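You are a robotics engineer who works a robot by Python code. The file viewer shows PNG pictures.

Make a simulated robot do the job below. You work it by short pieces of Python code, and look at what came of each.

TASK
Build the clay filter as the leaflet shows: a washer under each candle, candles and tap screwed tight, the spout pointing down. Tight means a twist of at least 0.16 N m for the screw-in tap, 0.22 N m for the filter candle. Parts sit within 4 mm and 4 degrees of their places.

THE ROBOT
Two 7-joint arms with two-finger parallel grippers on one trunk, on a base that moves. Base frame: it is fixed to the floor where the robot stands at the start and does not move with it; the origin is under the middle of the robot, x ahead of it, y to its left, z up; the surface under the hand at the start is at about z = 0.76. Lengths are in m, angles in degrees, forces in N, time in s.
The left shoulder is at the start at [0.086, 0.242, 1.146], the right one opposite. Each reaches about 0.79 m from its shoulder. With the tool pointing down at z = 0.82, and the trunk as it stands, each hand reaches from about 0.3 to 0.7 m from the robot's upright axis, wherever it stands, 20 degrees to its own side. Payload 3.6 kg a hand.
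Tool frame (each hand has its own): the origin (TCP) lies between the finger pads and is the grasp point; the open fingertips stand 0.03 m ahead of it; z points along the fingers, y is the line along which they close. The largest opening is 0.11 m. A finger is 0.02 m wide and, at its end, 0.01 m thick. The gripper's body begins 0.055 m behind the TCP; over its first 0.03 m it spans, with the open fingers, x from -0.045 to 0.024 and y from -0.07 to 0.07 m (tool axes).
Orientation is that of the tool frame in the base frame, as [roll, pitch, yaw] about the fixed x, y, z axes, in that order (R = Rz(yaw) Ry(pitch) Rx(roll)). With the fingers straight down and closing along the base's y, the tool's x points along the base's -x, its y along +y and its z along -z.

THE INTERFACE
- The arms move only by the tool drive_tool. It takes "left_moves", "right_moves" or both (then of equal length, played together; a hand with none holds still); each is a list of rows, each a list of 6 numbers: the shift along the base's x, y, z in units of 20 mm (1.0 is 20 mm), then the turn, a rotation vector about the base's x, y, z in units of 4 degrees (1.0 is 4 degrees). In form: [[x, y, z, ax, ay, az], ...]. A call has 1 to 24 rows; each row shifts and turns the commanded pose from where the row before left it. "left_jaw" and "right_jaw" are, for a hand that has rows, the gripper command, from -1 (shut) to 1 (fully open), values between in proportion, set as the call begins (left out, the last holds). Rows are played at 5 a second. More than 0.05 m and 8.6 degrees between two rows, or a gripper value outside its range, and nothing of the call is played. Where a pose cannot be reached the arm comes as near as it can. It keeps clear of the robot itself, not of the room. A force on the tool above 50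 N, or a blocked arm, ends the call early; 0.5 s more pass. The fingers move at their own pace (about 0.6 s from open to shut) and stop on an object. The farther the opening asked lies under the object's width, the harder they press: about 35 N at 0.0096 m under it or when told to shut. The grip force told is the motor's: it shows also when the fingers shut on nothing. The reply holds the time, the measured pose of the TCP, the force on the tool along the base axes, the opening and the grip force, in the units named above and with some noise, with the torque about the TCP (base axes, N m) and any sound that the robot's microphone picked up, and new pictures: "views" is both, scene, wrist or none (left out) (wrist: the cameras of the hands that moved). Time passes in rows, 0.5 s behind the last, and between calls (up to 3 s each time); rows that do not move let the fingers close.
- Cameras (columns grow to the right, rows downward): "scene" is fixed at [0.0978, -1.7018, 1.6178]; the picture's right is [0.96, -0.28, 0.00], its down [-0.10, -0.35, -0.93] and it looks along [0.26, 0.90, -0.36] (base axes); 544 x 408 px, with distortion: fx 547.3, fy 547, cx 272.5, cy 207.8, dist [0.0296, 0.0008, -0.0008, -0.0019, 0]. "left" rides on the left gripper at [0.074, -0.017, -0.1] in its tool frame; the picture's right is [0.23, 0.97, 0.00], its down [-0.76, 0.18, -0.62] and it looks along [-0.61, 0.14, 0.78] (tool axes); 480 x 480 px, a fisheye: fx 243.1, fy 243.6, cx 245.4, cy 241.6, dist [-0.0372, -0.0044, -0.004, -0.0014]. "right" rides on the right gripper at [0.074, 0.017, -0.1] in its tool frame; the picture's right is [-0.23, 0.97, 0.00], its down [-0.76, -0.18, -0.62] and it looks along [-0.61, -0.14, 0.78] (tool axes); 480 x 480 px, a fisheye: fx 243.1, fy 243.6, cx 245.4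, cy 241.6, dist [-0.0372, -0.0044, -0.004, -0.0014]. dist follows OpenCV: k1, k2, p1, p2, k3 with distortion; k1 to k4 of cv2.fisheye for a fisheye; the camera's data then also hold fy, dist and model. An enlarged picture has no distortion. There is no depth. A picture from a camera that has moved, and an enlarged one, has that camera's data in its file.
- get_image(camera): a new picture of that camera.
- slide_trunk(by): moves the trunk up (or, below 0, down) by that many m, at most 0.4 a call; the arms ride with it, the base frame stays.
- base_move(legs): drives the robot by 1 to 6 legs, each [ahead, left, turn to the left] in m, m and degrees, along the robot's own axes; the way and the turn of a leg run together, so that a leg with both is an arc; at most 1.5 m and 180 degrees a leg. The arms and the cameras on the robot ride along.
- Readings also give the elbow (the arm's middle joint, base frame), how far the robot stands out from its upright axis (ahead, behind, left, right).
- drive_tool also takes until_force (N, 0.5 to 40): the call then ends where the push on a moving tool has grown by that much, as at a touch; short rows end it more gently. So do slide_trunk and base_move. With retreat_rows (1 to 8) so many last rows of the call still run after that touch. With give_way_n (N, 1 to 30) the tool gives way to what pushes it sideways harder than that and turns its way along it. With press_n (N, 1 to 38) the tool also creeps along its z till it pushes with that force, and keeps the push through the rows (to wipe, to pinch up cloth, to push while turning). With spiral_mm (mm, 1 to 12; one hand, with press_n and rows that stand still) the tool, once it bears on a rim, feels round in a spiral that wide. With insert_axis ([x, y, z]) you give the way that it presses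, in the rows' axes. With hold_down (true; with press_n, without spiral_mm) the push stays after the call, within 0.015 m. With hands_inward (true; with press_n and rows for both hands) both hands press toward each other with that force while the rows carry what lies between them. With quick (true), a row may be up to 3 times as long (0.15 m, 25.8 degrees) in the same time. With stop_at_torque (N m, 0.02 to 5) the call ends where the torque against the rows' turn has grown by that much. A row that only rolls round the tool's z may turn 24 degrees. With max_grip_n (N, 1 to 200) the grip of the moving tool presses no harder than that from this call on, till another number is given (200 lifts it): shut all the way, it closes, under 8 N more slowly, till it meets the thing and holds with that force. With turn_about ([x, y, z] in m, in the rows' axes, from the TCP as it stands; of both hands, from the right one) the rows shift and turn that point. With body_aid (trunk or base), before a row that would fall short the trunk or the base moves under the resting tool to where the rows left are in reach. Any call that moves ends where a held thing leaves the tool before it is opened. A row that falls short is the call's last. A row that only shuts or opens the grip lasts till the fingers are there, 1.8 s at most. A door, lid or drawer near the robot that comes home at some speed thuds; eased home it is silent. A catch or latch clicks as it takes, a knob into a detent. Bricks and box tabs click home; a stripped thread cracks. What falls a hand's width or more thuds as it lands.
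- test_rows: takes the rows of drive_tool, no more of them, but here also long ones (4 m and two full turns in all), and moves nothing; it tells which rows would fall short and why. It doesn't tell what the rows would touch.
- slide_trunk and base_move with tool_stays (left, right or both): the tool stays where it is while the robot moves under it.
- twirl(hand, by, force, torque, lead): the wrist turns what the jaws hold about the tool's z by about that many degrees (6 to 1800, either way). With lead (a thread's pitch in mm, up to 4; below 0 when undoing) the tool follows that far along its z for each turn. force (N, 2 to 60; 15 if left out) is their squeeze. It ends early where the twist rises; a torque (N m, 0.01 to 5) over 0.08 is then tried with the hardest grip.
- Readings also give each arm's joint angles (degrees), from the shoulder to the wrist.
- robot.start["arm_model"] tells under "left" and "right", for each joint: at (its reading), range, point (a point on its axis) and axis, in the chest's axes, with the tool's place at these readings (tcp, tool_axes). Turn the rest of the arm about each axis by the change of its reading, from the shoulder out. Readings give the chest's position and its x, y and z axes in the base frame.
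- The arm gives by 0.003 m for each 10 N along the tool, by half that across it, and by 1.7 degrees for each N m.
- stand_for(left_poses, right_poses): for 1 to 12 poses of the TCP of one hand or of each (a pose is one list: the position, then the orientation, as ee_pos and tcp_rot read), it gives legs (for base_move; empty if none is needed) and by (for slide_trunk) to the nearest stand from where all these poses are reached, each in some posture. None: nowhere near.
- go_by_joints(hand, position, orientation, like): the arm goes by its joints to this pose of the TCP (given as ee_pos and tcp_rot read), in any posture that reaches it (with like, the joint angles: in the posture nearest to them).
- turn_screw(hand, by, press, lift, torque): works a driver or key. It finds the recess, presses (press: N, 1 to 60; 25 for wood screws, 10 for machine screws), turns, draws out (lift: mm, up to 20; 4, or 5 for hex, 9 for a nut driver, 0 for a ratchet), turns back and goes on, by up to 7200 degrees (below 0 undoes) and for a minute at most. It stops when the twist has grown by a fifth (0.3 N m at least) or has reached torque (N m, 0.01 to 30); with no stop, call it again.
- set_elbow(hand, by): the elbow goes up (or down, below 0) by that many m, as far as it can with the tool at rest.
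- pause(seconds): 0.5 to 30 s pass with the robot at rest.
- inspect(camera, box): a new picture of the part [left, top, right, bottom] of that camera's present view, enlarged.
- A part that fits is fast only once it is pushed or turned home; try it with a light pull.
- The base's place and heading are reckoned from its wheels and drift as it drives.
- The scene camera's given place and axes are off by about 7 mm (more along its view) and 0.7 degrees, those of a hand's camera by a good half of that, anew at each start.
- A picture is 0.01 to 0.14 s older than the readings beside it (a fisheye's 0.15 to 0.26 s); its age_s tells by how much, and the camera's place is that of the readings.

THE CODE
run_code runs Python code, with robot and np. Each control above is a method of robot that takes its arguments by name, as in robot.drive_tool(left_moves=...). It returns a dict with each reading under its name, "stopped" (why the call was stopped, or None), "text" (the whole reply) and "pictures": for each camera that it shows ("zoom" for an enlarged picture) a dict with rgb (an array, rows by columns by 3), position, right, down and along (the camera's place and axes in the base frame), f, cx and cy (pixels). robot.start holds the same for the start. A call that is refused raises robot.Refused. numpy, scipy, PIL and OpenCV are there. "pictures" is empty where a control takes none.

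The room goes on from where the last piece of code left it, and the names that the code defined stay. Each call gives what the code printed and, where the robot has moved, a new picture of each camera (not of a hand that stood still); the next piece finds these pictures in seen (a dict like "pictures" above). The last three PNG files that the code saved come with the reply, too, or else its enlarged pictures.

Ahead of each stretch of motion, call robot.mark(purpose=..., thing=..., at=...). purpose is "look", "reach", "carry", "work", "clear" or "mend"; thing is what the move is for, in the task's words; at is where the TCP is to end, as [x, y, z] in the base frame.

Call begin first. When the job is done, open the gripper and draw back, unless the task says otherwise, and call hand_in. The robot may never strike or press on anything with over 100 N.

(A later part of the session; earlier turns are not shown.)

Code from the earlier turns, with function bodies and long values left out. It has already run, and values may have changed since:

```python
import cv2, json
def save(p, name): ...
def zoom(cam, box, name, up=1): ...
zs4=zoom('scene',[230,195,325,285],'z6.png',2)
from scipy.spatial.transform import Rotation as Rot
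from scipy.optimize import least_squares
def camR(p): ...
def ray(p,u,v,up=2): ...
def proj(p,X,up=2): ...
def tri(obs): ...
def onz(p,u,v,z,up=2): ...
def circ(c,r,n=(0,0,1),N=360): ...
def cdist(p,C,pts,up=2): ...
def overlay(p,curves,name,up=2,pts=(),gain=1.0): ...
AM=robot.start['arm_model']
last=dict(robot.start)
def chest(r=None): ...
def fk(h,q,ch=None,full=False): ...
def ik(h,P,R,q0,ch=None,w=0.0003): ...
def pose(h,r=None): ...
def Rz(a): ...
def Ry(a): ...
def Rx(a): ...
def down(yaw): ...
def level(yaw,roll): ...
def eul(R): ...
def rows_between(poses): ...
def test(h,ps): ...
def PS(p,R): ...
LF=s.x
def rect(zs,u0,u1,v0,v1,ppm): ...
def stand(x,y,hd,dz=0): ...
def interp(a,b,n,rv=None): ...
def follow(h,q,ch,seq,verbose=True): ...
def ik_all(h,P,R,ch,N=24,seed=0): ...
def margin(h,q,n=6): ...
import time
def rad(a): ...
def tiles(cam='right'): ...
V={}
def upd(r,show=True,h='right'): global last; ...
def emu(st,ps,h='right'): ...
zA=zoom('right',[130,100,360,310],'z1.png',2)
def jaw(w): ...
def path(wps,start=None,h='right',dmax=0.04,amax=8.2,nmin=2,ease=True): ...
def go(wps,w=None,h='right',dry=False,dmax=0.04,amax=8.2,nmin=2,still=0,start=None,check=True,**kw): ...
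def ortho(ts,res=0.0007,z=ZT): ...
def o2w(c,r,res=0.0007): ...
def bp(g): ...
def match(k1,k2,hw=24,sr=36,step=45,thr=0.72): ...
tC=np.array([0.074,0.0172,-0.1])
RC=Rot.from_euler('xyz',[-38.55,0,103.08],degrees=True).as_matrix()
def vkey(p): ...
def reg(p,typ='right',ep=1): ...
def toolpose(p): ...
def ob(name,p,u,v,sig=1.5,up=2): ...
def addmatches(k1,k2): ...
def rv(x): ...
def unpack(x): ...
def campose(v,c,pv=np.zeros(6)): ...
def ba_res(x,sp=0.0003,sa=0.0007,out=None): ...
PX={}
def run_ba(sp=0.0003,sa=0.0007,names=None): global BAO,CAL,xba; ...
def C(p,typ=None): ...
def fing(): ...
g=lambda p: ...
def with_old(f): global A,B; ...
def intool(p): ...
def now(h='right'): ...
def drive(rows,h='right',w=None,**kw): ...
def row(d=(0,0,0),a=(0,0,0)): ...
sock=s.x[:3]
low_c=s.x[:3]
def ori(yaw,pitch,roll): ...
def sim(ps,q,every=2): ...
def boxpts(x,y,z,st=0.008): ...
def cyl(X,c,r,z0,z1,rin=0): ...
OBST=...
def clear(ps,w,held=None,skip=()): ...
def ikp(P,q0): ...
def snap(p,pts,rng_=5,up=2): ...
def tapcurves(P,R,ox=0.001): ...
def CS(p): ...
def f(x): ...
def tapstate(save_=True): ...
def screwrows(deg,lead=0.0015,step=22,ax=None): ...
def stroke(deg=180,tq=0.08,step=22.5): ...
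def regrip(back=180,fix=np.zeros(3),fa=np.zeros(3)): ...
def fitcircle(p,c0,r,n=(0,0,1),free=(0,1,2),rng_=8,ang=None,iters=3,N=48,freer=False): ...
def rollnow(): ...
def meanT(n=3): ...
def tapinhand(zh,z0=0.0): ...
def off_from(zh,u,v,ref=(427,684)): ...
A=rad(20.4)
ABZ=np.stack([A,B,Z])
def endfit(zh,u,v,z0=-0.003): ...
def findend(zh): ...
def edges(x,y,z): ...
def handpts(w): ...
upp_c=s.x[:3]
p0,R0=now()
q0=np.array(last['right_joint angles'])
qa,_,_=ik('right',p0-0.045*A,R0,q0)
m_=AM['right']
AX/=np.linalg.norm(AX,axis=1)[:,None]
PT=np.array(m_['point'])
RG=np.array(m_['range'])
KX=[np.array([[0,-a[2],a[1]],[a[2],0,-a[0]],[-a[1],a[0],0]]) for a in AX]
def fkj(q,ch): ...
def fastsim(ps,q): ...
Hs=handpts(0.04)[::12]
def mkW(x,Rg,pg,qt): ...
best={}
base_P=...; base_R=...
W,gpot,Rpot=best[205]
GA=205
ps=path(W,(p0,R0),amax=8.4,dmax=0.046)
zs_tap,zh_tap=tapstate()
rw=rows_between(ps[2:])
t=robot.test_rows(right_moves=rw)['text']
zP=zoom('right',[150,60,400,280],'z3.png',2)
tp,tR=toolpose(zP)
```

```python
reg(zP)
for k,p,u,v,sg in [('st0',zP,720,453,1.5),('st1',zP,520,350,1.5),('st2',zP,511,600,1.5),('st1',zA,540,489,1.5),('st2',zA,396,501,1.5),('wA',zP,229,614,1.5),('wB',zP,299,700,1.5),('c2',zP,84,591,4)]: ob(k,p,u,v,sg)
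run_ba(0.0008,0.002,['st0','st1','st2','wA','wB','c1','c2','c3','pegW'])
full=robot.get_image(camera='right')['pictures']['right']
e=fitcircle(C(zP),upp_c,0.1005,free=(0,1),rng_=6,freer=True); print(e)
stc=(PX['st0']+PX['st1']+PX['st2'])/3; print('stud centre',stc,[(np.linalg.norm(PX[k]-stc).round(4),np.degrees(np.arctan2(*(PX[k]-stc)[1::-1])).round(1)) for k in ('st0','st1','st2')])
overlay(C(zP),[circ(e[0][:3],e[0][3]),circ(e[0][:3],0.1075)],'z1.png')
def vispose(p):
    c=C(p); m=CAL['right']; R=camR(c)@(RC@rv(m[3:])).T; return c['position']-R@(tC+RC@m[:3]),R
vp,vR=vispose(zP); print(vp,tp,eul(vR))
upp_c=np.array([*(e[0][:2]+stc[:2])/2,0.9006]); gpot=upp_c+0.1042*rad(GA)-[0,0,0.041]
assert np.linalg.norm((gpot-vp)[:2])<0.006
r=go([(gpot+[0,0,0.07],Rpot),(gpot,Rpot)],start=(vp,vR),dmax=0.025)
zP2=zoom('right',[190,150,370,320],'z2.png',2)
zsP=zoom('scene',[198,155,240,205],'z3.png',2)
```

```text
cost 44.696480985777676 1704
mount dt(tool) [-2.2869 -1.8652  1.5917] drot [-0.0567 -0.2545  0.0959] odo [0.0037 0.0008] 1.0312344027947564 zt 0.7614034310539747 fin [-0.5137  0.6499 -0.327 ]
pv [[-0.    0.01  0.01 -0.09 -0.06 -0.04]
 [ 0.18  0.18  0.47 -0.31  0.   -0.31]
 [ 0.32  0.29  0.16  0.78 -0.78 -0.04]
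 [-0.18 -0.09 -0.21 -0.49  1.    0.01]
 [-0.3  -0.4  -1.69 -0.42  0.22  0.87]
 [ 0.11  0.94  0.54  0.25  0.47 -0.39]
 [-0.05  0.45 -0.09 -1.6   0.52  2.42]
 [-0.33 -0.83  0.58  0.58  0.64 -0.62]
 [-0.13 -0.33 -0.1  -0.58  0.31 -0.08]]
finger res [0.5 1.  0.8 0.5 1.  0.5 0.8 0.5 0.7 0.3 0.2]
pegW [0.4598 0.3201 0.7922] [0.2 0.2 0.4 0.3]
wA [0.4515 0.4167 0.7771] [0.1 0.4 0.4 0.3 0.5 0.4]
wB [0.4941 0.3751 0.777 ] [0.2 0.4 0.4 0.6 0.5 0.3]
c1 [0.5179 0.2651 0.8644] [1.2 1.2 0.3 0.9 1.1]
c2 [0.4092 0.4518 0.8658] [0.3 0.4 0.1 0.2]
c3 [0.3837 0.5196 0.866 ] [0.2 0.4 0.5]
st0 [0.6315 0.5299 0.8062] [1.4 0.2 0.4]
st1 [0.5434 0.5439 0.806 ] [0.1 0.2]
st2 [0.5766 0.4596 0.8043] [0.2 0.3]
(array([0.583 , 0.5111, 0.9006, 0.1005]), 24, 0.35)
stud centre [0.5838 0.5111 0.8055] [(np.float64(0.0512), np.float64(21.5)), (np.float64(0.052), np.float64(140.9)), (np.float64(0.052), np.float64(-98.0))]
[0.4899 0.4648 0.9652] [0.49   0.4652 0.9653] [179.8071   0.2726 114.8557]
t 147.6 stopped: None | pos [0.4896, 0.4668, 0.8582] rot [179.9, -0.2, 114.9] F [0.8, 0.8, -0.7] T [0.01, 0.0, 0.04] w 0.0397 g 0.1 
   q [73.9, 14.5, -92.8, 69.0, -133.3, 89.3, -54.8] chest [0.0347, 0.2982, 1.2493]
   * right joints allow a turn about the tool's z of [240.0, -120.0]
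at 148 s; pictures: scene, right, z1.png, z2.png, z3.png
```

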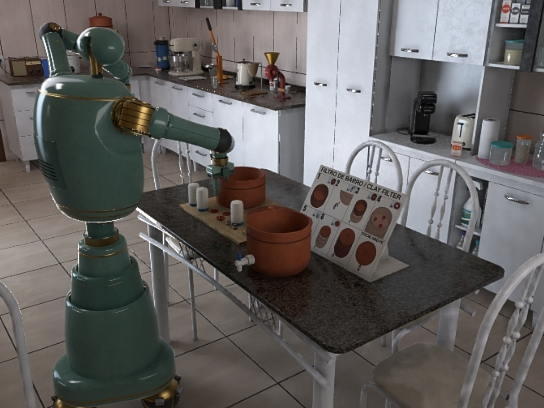

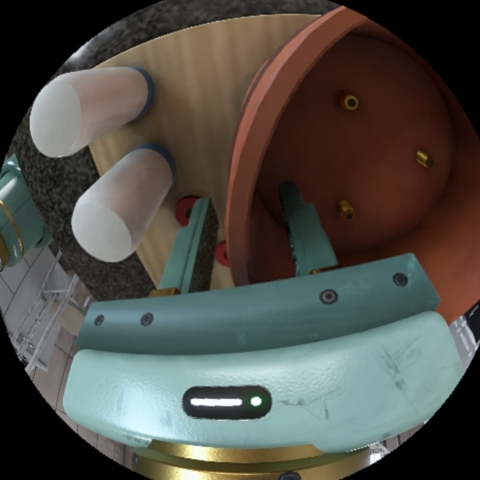

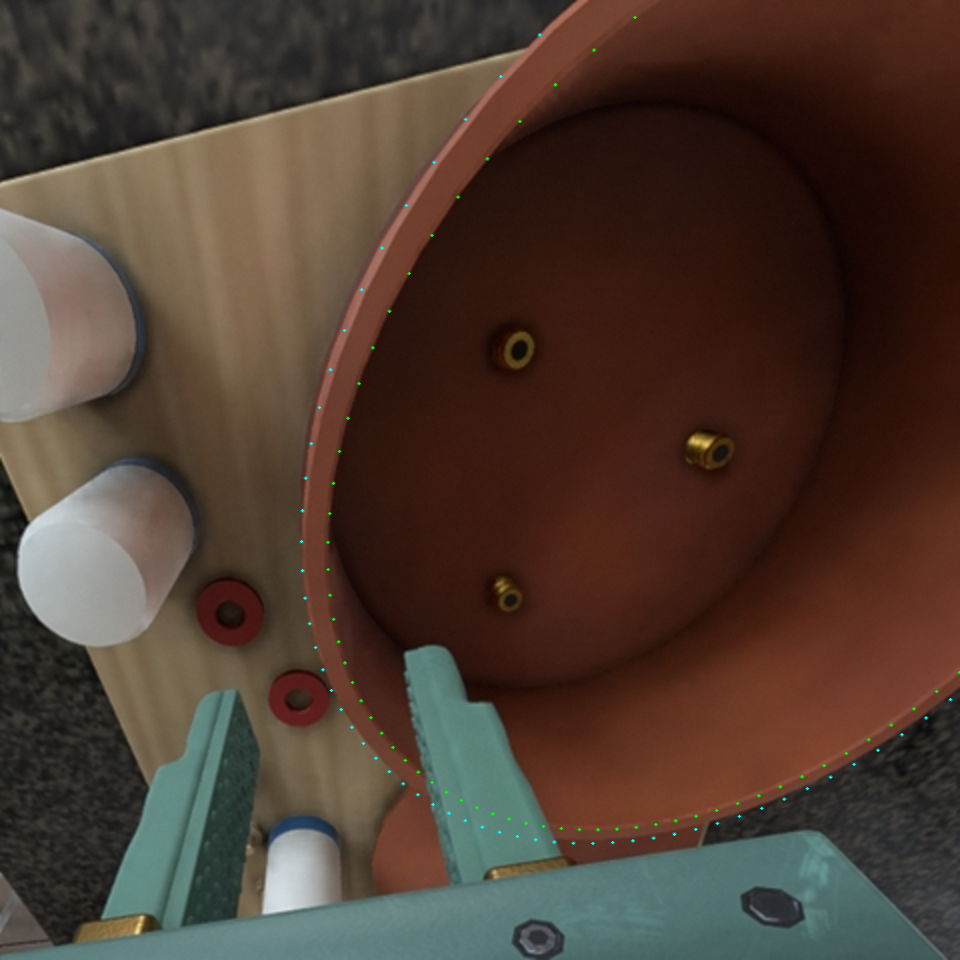

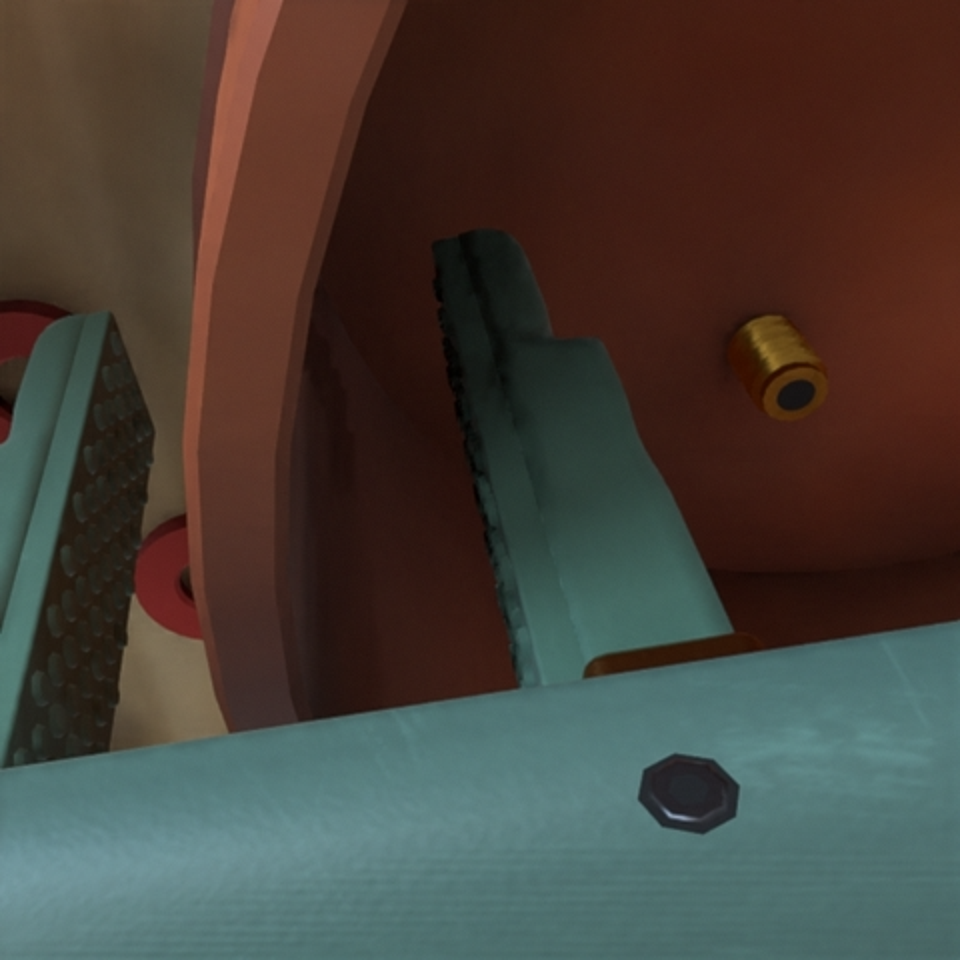

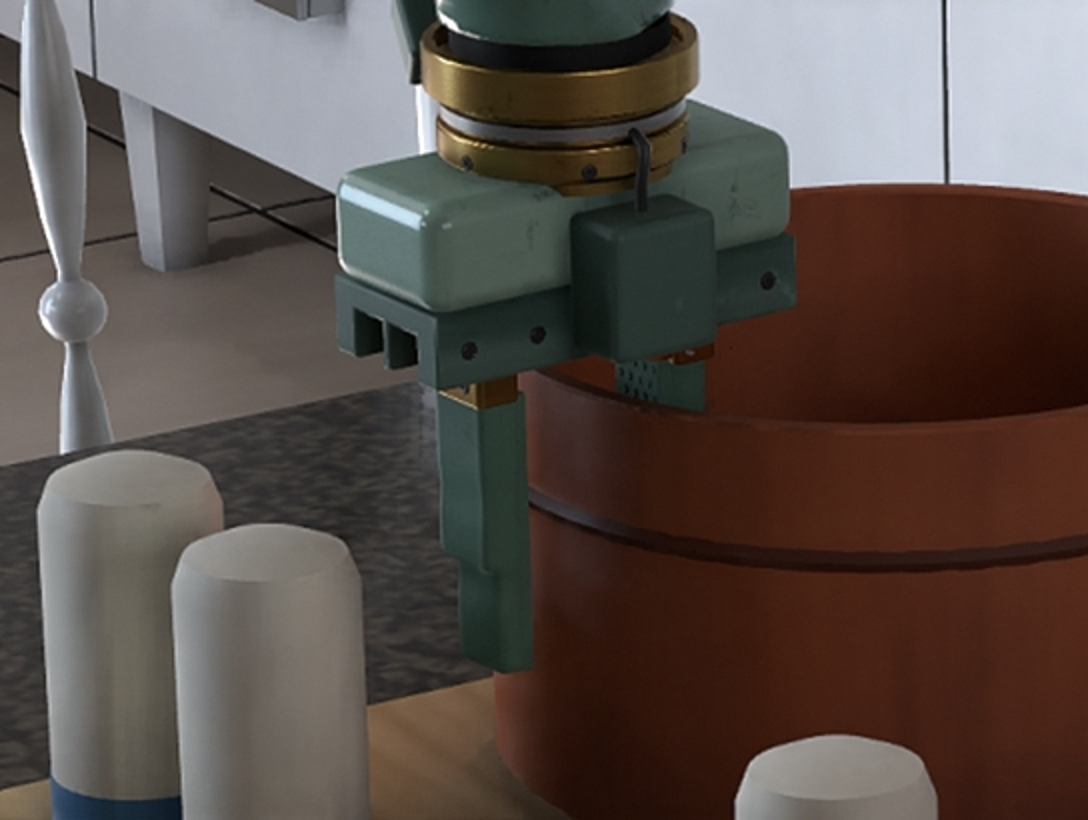

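```python
r=drive([row()],w=0)
zQ0=zoom('right',[310,80,450,235],'z1.png',2); gp0,gR0=toolpose(zQ0)
robot.mark(purpose='carry',thing='upper pot of the clay filter',at=(low_c+0.1042*rad(GA)+[0,0,0.077]).tolist())
r=drive([row([0,0,0.003]),row([0,0,0.005]),row([0,0,0.007]),row([0,0,0.008]),row(),row()])
zQ1=zoom('right',[310,80,450,235],'z2.png',2)
zsQ=zoom('scene',[205,155,275,212],'z3.png',2)
tp,tR=toolpose(zQ1); print(tp-gp0,np.degrees(Rot.from_matrix(tR@gR0.T).as_rotvec()))
```

```text
t 148.1 stopped: None | pos [0.4898, 0.467, 0.8587] rot [-180.0, -0.1, 115.5] F [-0.7, -0.2, -0.4] T [0.0, -0.02, 0.56] w 0.007 g 35.3 
   q [74.0, 14.5, -92.9, 68.9, -133.2, 89.3, -55.5] chest [0.0346, 0.2982, 1.2493]
   * left_mean force [0.11, 0.25, -0.13]
   * right_mean force [-0.15, -0.5, 0.09]
   * right joints allow a turn about the tool's z of [240.0, -120.0]
t 150.0 stopped: None | pos [0.4882, 0.4669, 0.8816] rot [-177.7, -0.4, 114.9] F [-0.5, -0.4, -21.9] T [-0.79, 2.1, 0.07] w 0.0064 g 35.3 
   q [76.5, 15.1, -92.7, 70.3, -130.6, 92.7, -56.5] chest [0.0353, 0.3003, 1.2488]
   * left_mean force [0.12, -0.14, 0.21]
   * right_mean force [0.01, -0.39, -20.45]
   * right joints allow a turn about the tool's z of [240.0, -120.0]
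[-0.0018  0.001   0.0198] [-0.6451  2.2335 -0.5479]
at 150 s; pictures: scene, right, z1.png, z2.png, z3.png
```

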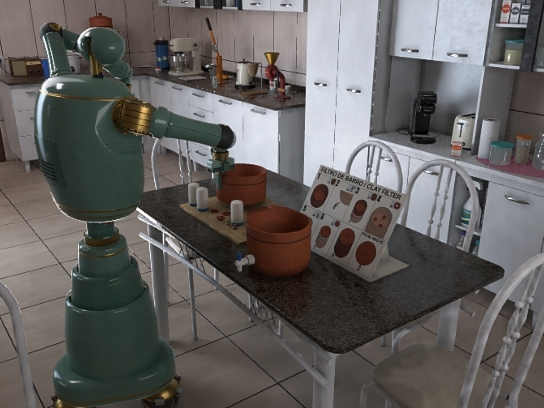

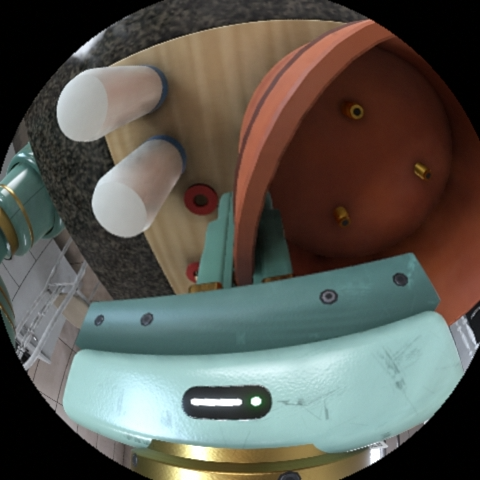

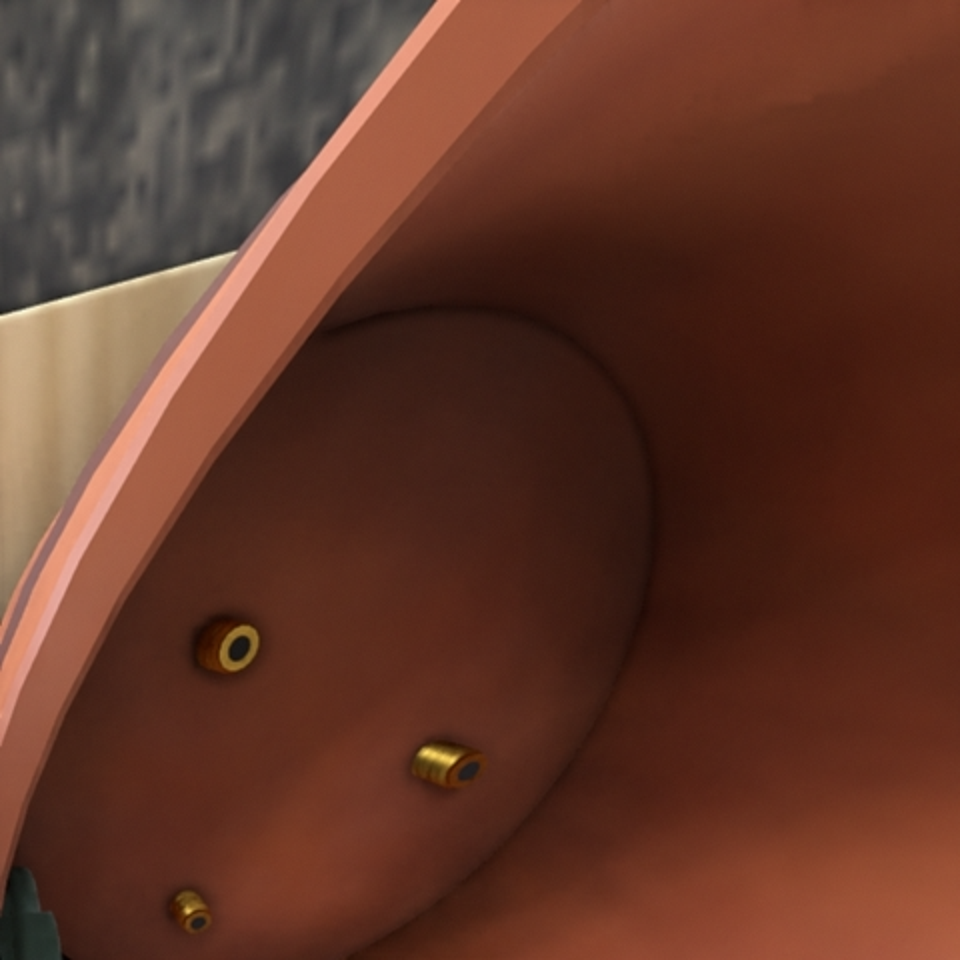

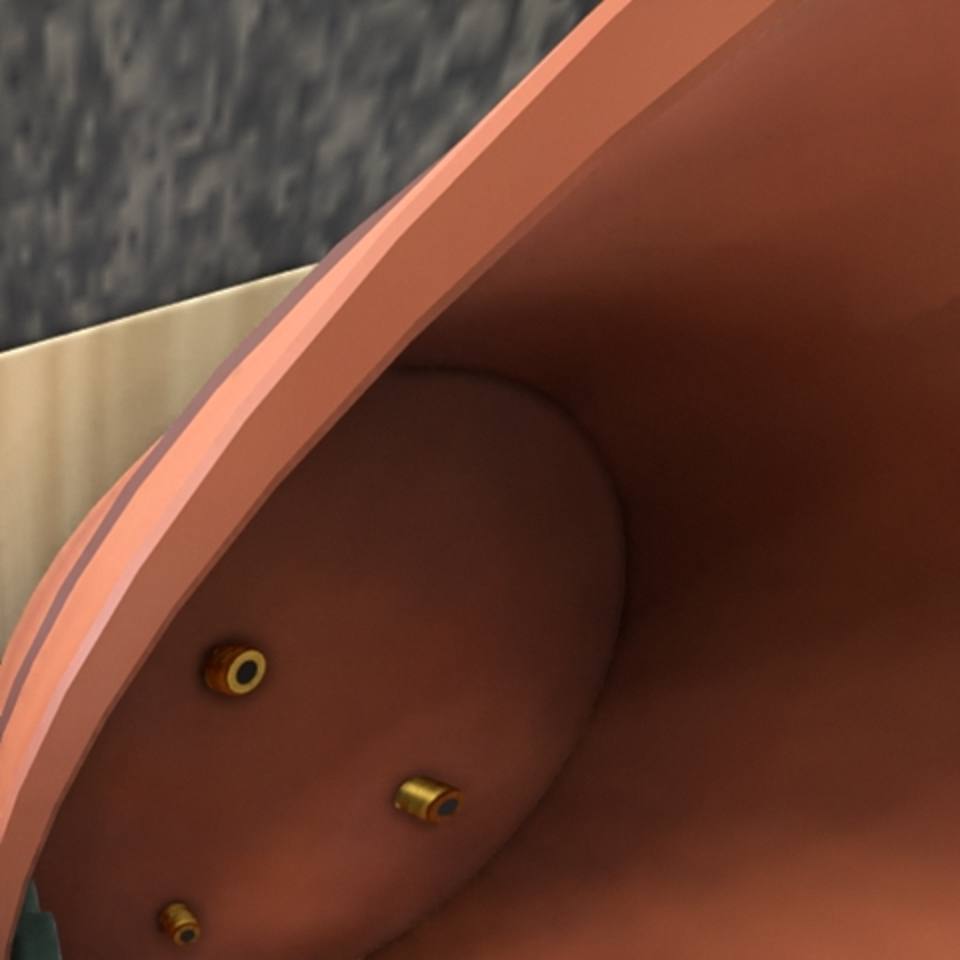

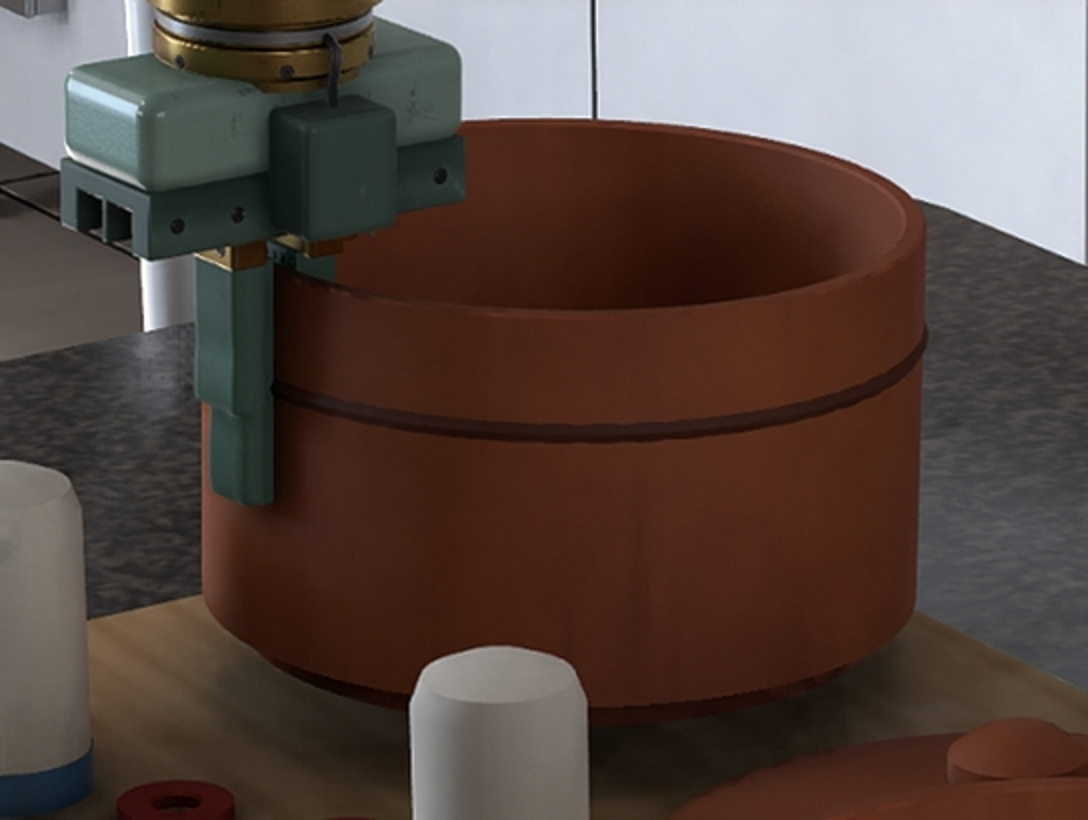

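```python
r=upd(robot.pause(seconds=1.5))
zQ2=robot.inspect(camera='right',box=[310,80,450,235])['pictures']['zoom']
zQ3=robot.inspect(camera='right',box=[215,90,345,290])['pictures']['zoom']
g=lambda p: cv2.cvtColor(p['rgb'],cv2.COLOR_RGB2GRAY).astype(np.float32)[310:480,70:260]
print('creep px',cv2.phaseCorrelate(g(zQ1),g(zQ2)))
ST=np.array([0.0517*rad(a) for a in (0,120,240)])+[0,0,-0.0951]   # pot frame: origin at rim centre
def potfit(p,uvs,x0,rims=()):
    def f(x):
        R=rv(x[3:]); res=[(proj(p,x[:3]+ST@R.T)-uvs).ravel()]
        for pp,pts,rr in rims: res.append(cdist(pp,circ(x[:3],rr,R[:,2]),pts)*0.4)
        return np.concatenate(res)
    s=least_squares(f,x0,x_scale=0.001); print('pot',s.x[:3],'rpy',eul(rv(s.x[3:])),s.fun.round(1)); return s.x
rimh=snap(zQ1,[(60,815),(180,608),(280,482),(400,362),(620,132),(760,15)],4)
rims=snap(zsQ,[(420,296),(600,310),(780,294),(908,225),(800,156),(620,127)],4)
xq=potfit(C(zQ1),np.array([(246,672),(246,672),(246,672)])*0+np.array([(448,807),(246,672),(187,936)]),np.r_[upp_c+[0,0,0.016],0,0.04,0.3],[(C(zQ1),rimh,0.1012),(CS(zsQ),rims,0.1012)])
tp,tR=toolpose(zQ1); pot_t=tR.T@(xq[:3]-tp); pot_R=tR.T@rv(xq[3:]); print(pot_t,eul(pot_R))
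overlay(CS(zsQ),[circ(xq[:3],0.1012,rv(xq[3:])[:,2])]+[xq[:3]+circ([0,0,z],r_)@rv(xq[3:]).T for z,r_ in [(-0.117,0.1075),(-0.128,0.095)]],'z1.png',gain=1.8)
# lower pot now
zs8=zoom('scene',[230,195,325,285],'z2.png',2)
g=lambda p: cv2.cvtColor(p['rgb'],cv2.COLOR_RGB2GRAY).astype(np.float32)
print('low then',fitcircle(CS(zs4),low_c,0.1012,free=(0,1),rng_=5),'now',fitcircle(CS(zs8),low_c,0.1012,free=(0,1),rng_=5),low_c)
```

```text
t 151.5 stopped: None | pos [0.488, 0.4675, 0.8802] rot [-180.0, -0.4, 115.1] F [-0.6, -0.1, -20.8] T [-0.78, 1.98, -0.02] w 0.0063 g 34.6 
   q [76.4, 16.0, -92.9, 73.0, -132.6, 91.4, -53.9] chest [0.0354, 0.3004, 1.2488]
   * left_mean force [0.07, 0.01, -0.09]
   * right_mean force [-0.38, 0.26, -20.83]
creep px ((-0.2061315171600029, -0.039752732352965836), 0.9349602399048982)
pot [0.5862 0.5065 0.9181] rpy [ 0.0786  2.9561 16.8413] [ 0.9  0.1  0.2 -0.3 -0.3  1.1  0.3  0.8  0.3 -2.   1.8 -0.5  0.3 -0.3 -0.7  4.   0.8  1.5]
[-0.0062  0.1029 -0.0424] [179.9528  -0.5693  98.0894]
low then (array([ 0.589 , -0.0844,  0.9198,  0.1012]), 45, 0.82) now (array([ 0.5887, -0.0854,  0.9198,  0.1012]), 45, 0.94) [ 0.5897 -0.0855  0.9198]
at 152 s; pictures: scene, z1.png, z2.png
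```

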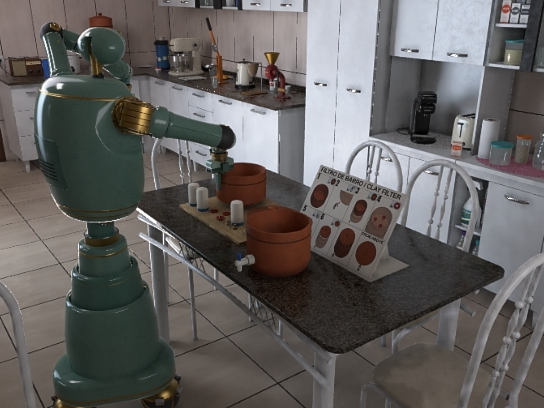

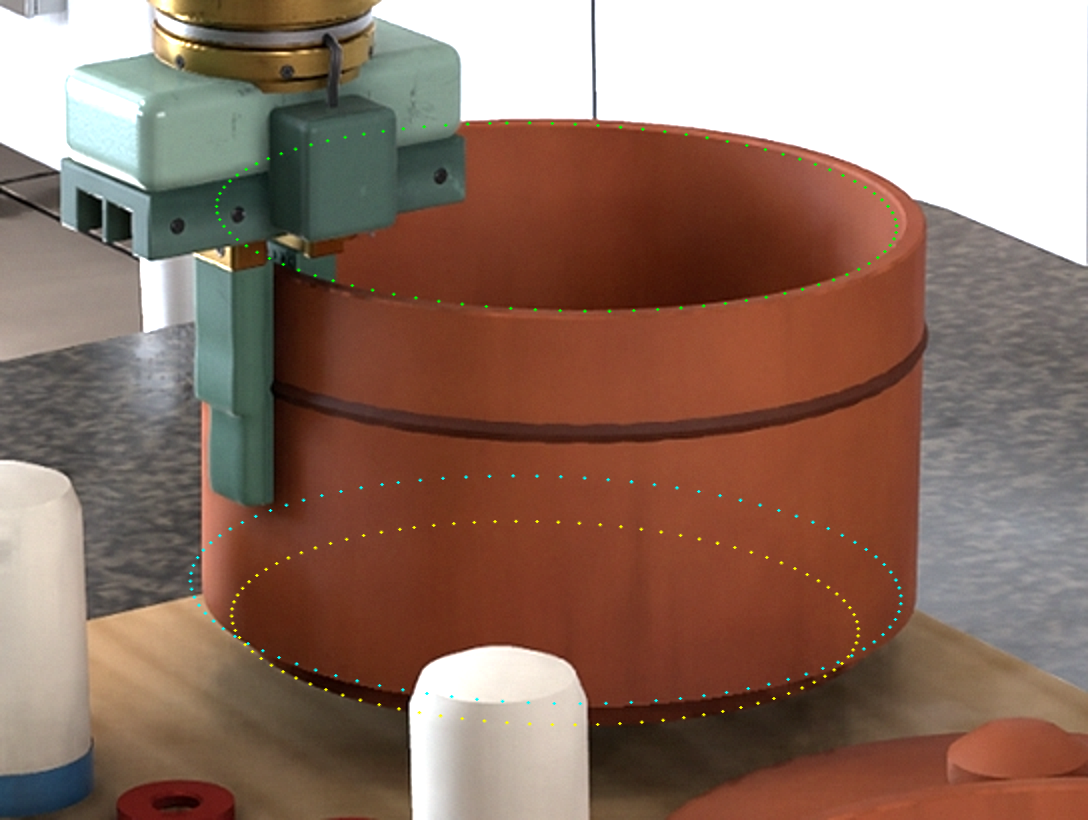

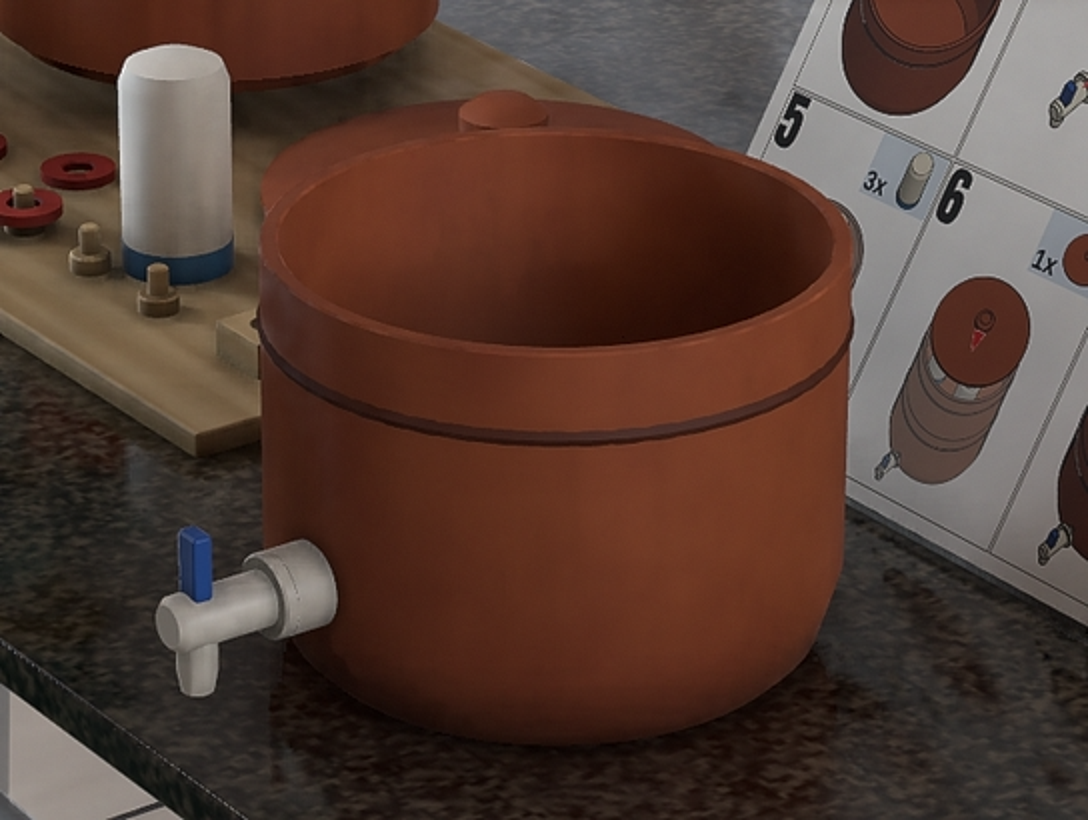

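```python
zsQ2=robot.inspect(camera='scene',box=[205,155,275,212])['pictures']['zoom']
xq=potfit(C(zQ2),np.array([(447.6,807),(245.6,672),(186.6,936)]),np.r_[upp_c+[0,0,0.02],0,0,0.3],[(C(zQ2),snap(zQ2,rimh,3),0.1012)])
tp,tR=toolpose(zQ2); pot_t=tR.T@(xq[:3]-tp); pot_R=tR.T@rv(xq[3:]); print(pot_t,eul(pot_R))
low_c=np.array([0.5887,-0.0855,0.9198])
def potgoal(dz):
    R=Rz(20.5)@pot_R.T; return low_c+[0,0,0.118+dz]-R@pot_t,R
Pg,Rg=potgoal(0.024); print(Pg,eul(Rg))
def smooth(wps,start,n=24):
    """minimum-jerk like timing along a rounded way"""
    ps=path(wps,start,dmax=0.003,amax=0.6,ease=False); t=np.linspace(0,1,n+1); v=np.minimum(1,np.minimum(t,1-t)/0.25+0.08); s=np.r_[0,np.cumsum((v[1:]+v[:-1])/2)]; s/=s[-1]
    out=[]
    for u in s*(len(ps)-1):
        i=min(int(u),len(ps)-2); f=u-i; a,b=ps[i],ps[i+1]
        out.append((a[0]*(1-f)+b[0]*f,rv(Rot.from_matrix(b[1]@a[1].T).as_rotvec()*f)@a[1]))
    return out
Wp=[(tp+[0,-0.005,0.06],tR),(tp+[0.002,-0.05,0.125],tR),(tp+[0.004,-0.14,0.16],Rg),(Pg+[0,0.2,0.02],Rg),(Pg+[0,0.05,0.012],Rg),(Pg,Rg)]
ps=smooth(Wp,(tp,tR)); X=np.array([p for p,_ in ps]); print('v',np.linalg.norm(np.diff(X,axis=0),axis=1).max()*5,'acc',np.linalg.norm(np.diff(X,2,axis=0),axis=1).max()*25)
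potpts=pot_t+np.vstack([circ([0,0,-0.128],0.096,N=60),circ([0,0,-0.117],0.108,N=60),circ([0,0,-0.128],0.05,N=30)])@pot_R.T
Rl=Rz(LF[3]+1)@Ry(LF[4]); ol=Rz(1.03)@LF[:3]+[0.0037,0.0008,-0.004]
def leaf(X):
    L=(X-ol)@Rl; return np.sqrt(L[:,0]**2+(L[:,1]-np.clip(L[:,1],0,LF[5]))**2+(L[:,2]-np.clip(L[:,2],0,LF[6]))**2).min()
OBST['leaf']=leaf
clear(ps,0.007,potpts,skip=('upp',)); Q,E=fastsim(ps,last['right_joint angles']); print(Q[::4].round(0),E)
print(robot.test_rows(right_moves=rows_between(ps))['text'])
```

```text
pot [0.5845 0.5047 0.9232] rpy [ 0.3888  0.6555 16.9491] [ 0.  -0.2  0.  -0.2 -0.1  0.4  0.3  0.4 -0.2 -1.5  1.6 -0.4]
[-0.0063  0.103  -0.0418] [179.9449  -0.5554  98.1101]
[ 0.4957 -0.1291  1.019 ] [179.4424   0.0238 118.6097]
v 0.19328062728952722 acc 0.3066260635118303
clearance mm {'table': (np.float64(32.4), 0), 'low': (np.float64(13.8), 24), 'c1': (np.float64(86.9), 14), 'c2': (np.float64(34.4), 0), 'c3': (np.float64(65.9), 0), 'tap': (np.float64(89.9), 24), 'leaf': (np.float64(76.0), 15)}
[[  76.   16.  -93.   73. -133.   91.  -54.]
 [  83.   19.  -92.   80. -131.   98.  -54.]
 [  93.   39.  -91.  104. -127.  107.  -57.]
 [  95.   66.  -92.  122. -126.  106.  -68.]
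 [  96.   94.  -94.  126. -125.  105.  -90.]
 [  94.  112.  -93.  116. -123.  102. -116.]
 [  93.  115.  -95.  109. -121.   98. -126.]] 0.0002498751806807521
every row is in reach
at 152 s; pictures: scene, 324_zoom.png
```

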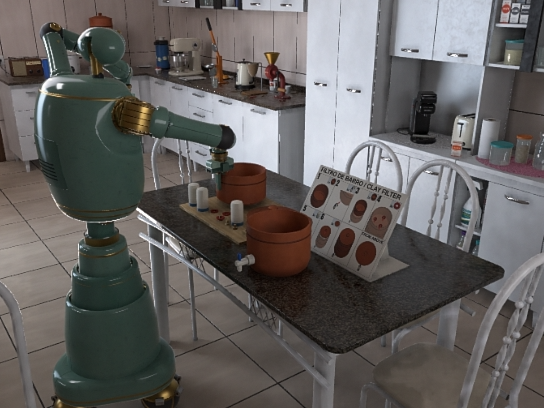

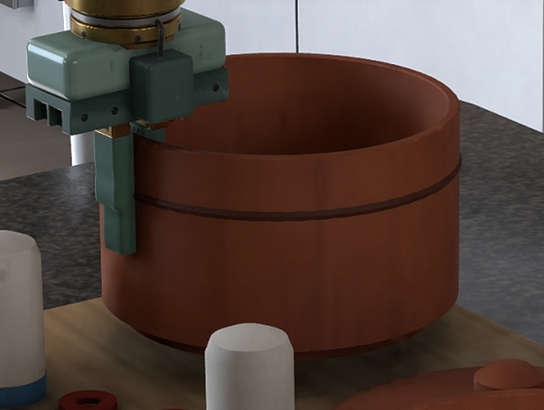

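```python
r=drive(rows_between(ps))
r=upd(robot.pause(seconds=0.7))
zR=zoom('right',[310,80,450,235],'z1.png',2)
zR2=zoom('right',[140,40,340,290],'z2.png',2)
zsR=zoom('scene',[236,158,322,240],'z3.png',2)
tp,tR=toolpose(zR); print(tp-Pg,np.degrees(Rot.from_matrix(tR@Rg.T).as_rotvec()))
```

```text
t 157.0 stopped: None | pos [0.4968, -0.1285, 1.0174] rot [179.9, 0.3, 118.6] F [0.7, 0.2, -20.9] T [-0.92, 1.97, 0.0] w 0.0064 g 34.8 
   q [89.7, 114.7, -93.7, 108.8, -120.2, 96.6, -124.6] chest [0.0354, 0.2975, 1.2478]
   * right joints allow a turn about the tool's z of [320.0, -50.0]
t 157.7 stopped: None | pos [0.497, -0.1284, 1.0172] rot [-180.0, 0.4, 118.5] F [0.3, 0.0, -20.9] T [-0.93, 1.99, -0.01] w 0.0064 g 34.6 
   q [89.7, 114.6, -93.7, 108.8, -120.2, 96.6, -124.5] chest [0.0358, 0.2975, 1.2477]
   * left_mean force [0.06, -0.02, -0.01]
   * right_mean force [0.0, 0.28, -20.94]
[ 0.0014  0.0008 -0.0018] [-0.437   0.3299 -0.1703]
at 158 s; pictures: scene, right, z1.png, z2.png, z3.png
```

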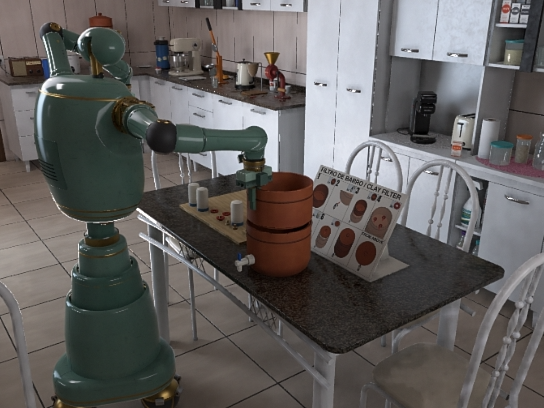

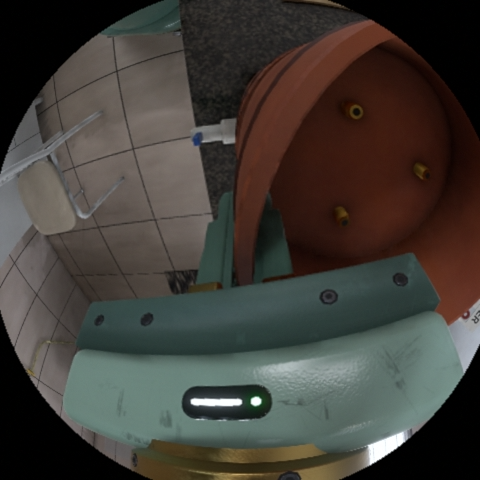

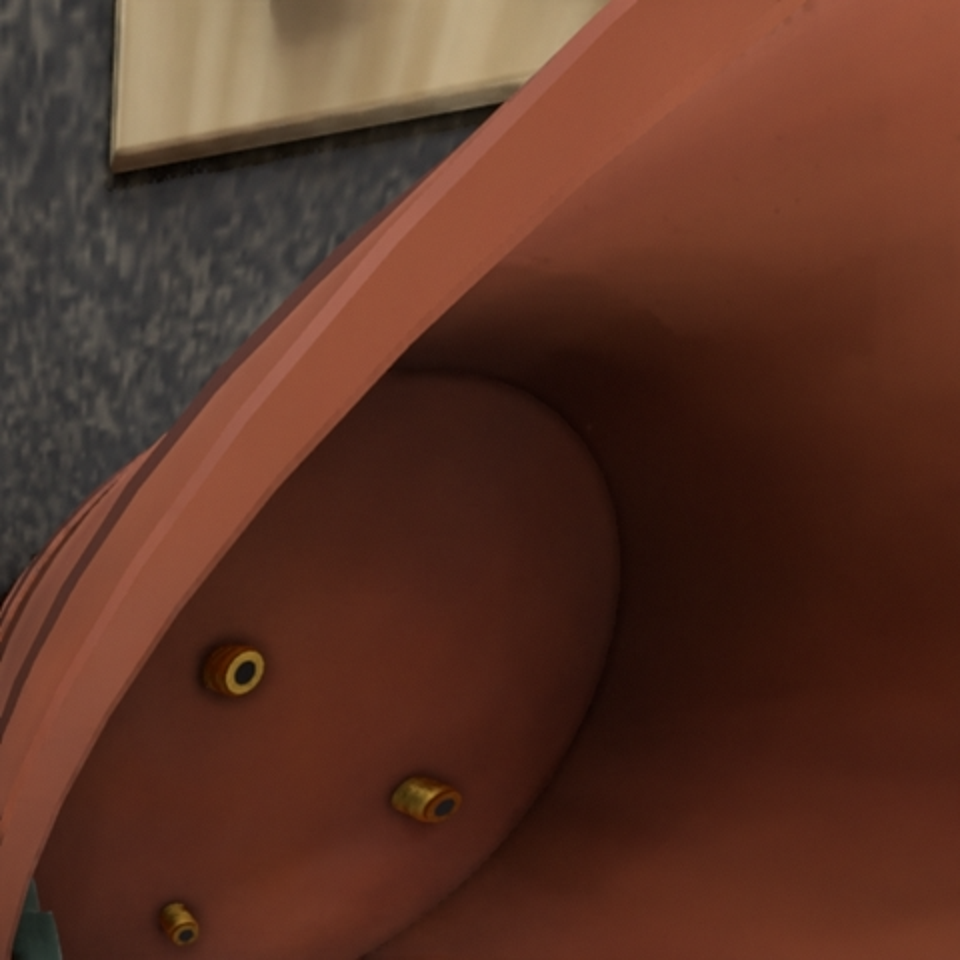

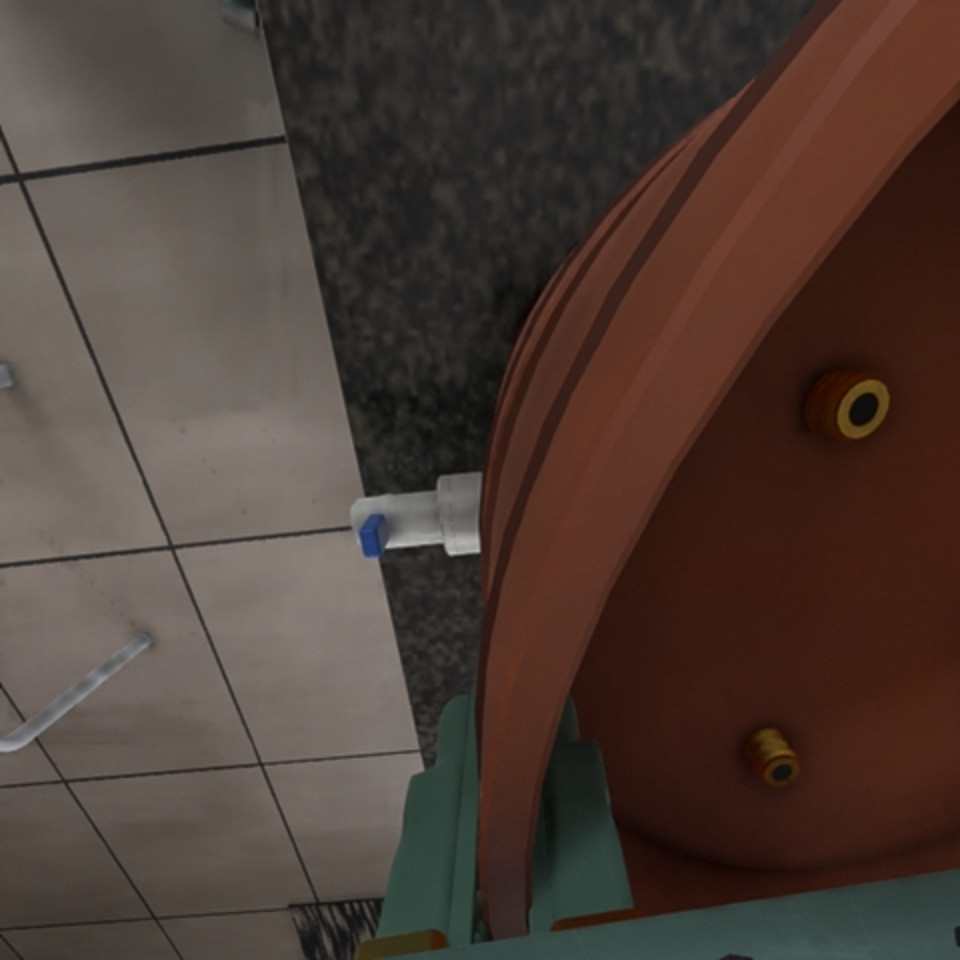

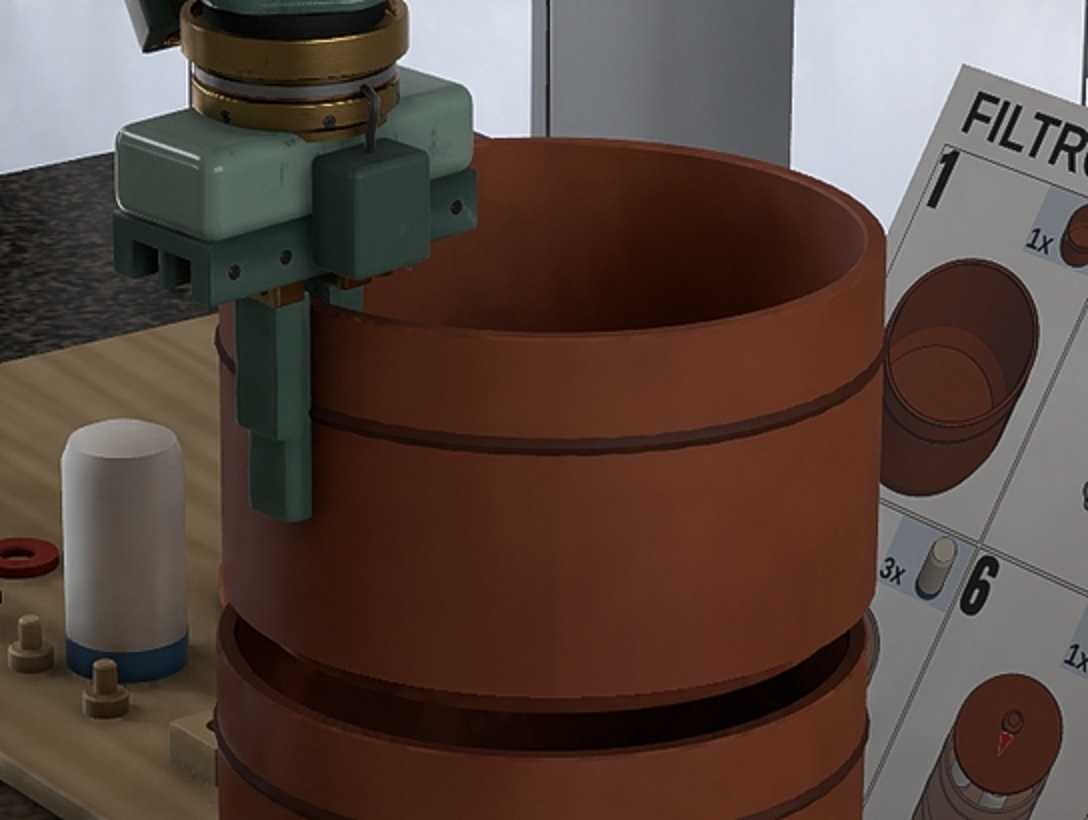

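```python
xq=potfit(C(zR),np.array([(445,807),(244,673),(185,935)]),np.r_[low_c+[0,0,0.14],0,0,0.35],[(C(zR),snap(zR,rimh,4),0.1012)])
Rq=rv(xq[3:]); foot=xq[:3]+Rq@[0,0,-0.122]
seam=(onz(C(zR2),455,476,0.81)+onz(C(zR2),464,554,0.81))/2
e=fitcircle(CS(zs_tap),sock-0.046*A,0.0078,n=A,free=(0,1),rng_=14,iters=4); sock_now=e[0][:3]+0.0455*A; print('tap by scene',sock_now,'by hand cam',seam)
print('foot',foot,'low',low_c,'low via tap',seam+0.1232*rad(20.5))
overlay(CS(zsR),[circ(low_c,0.1012),circ(low_c-[0,0,0.002],0.1075),circ(xq[:3]+Rq@[0,0,-0.117],0.1075,Rq[:,2]),circ(xq[:3]+Rq@[0,0,-0.128],0.095,Rq[:,2]),circ(xq[:3],0.1012,Rq[:,2])],'z1.png',gain=1.7)
overlay(C(zR2),[circ(low_c,0.1075),circ(xq[:3]+Rq@[0,0,-0.117],0.1075,Rq[:,2])],'z2.png',gain=1.7)
```

```text
pot [ 0.5907 -0.0846  1.0585] rpy [-0.412   0.6675 20.2572] [-0.3 -0.2  0.  -0.7  0.4  1.1 -0.   0.3 -0.4 -1.7  2.4 -0.7]
tap by scene [ 0.4733 -0.1281  0.8099] by hand cam [ 0.475  -0.1303  0.81  ]
foot [ 0.5897 -0.0859  0.9365] low [ 0.5887 -0.0855  0.9198] low via tap [ 0.5904 -0.0872  0.81  ]
at 158 s; pictures: z1.png, z2.png
```

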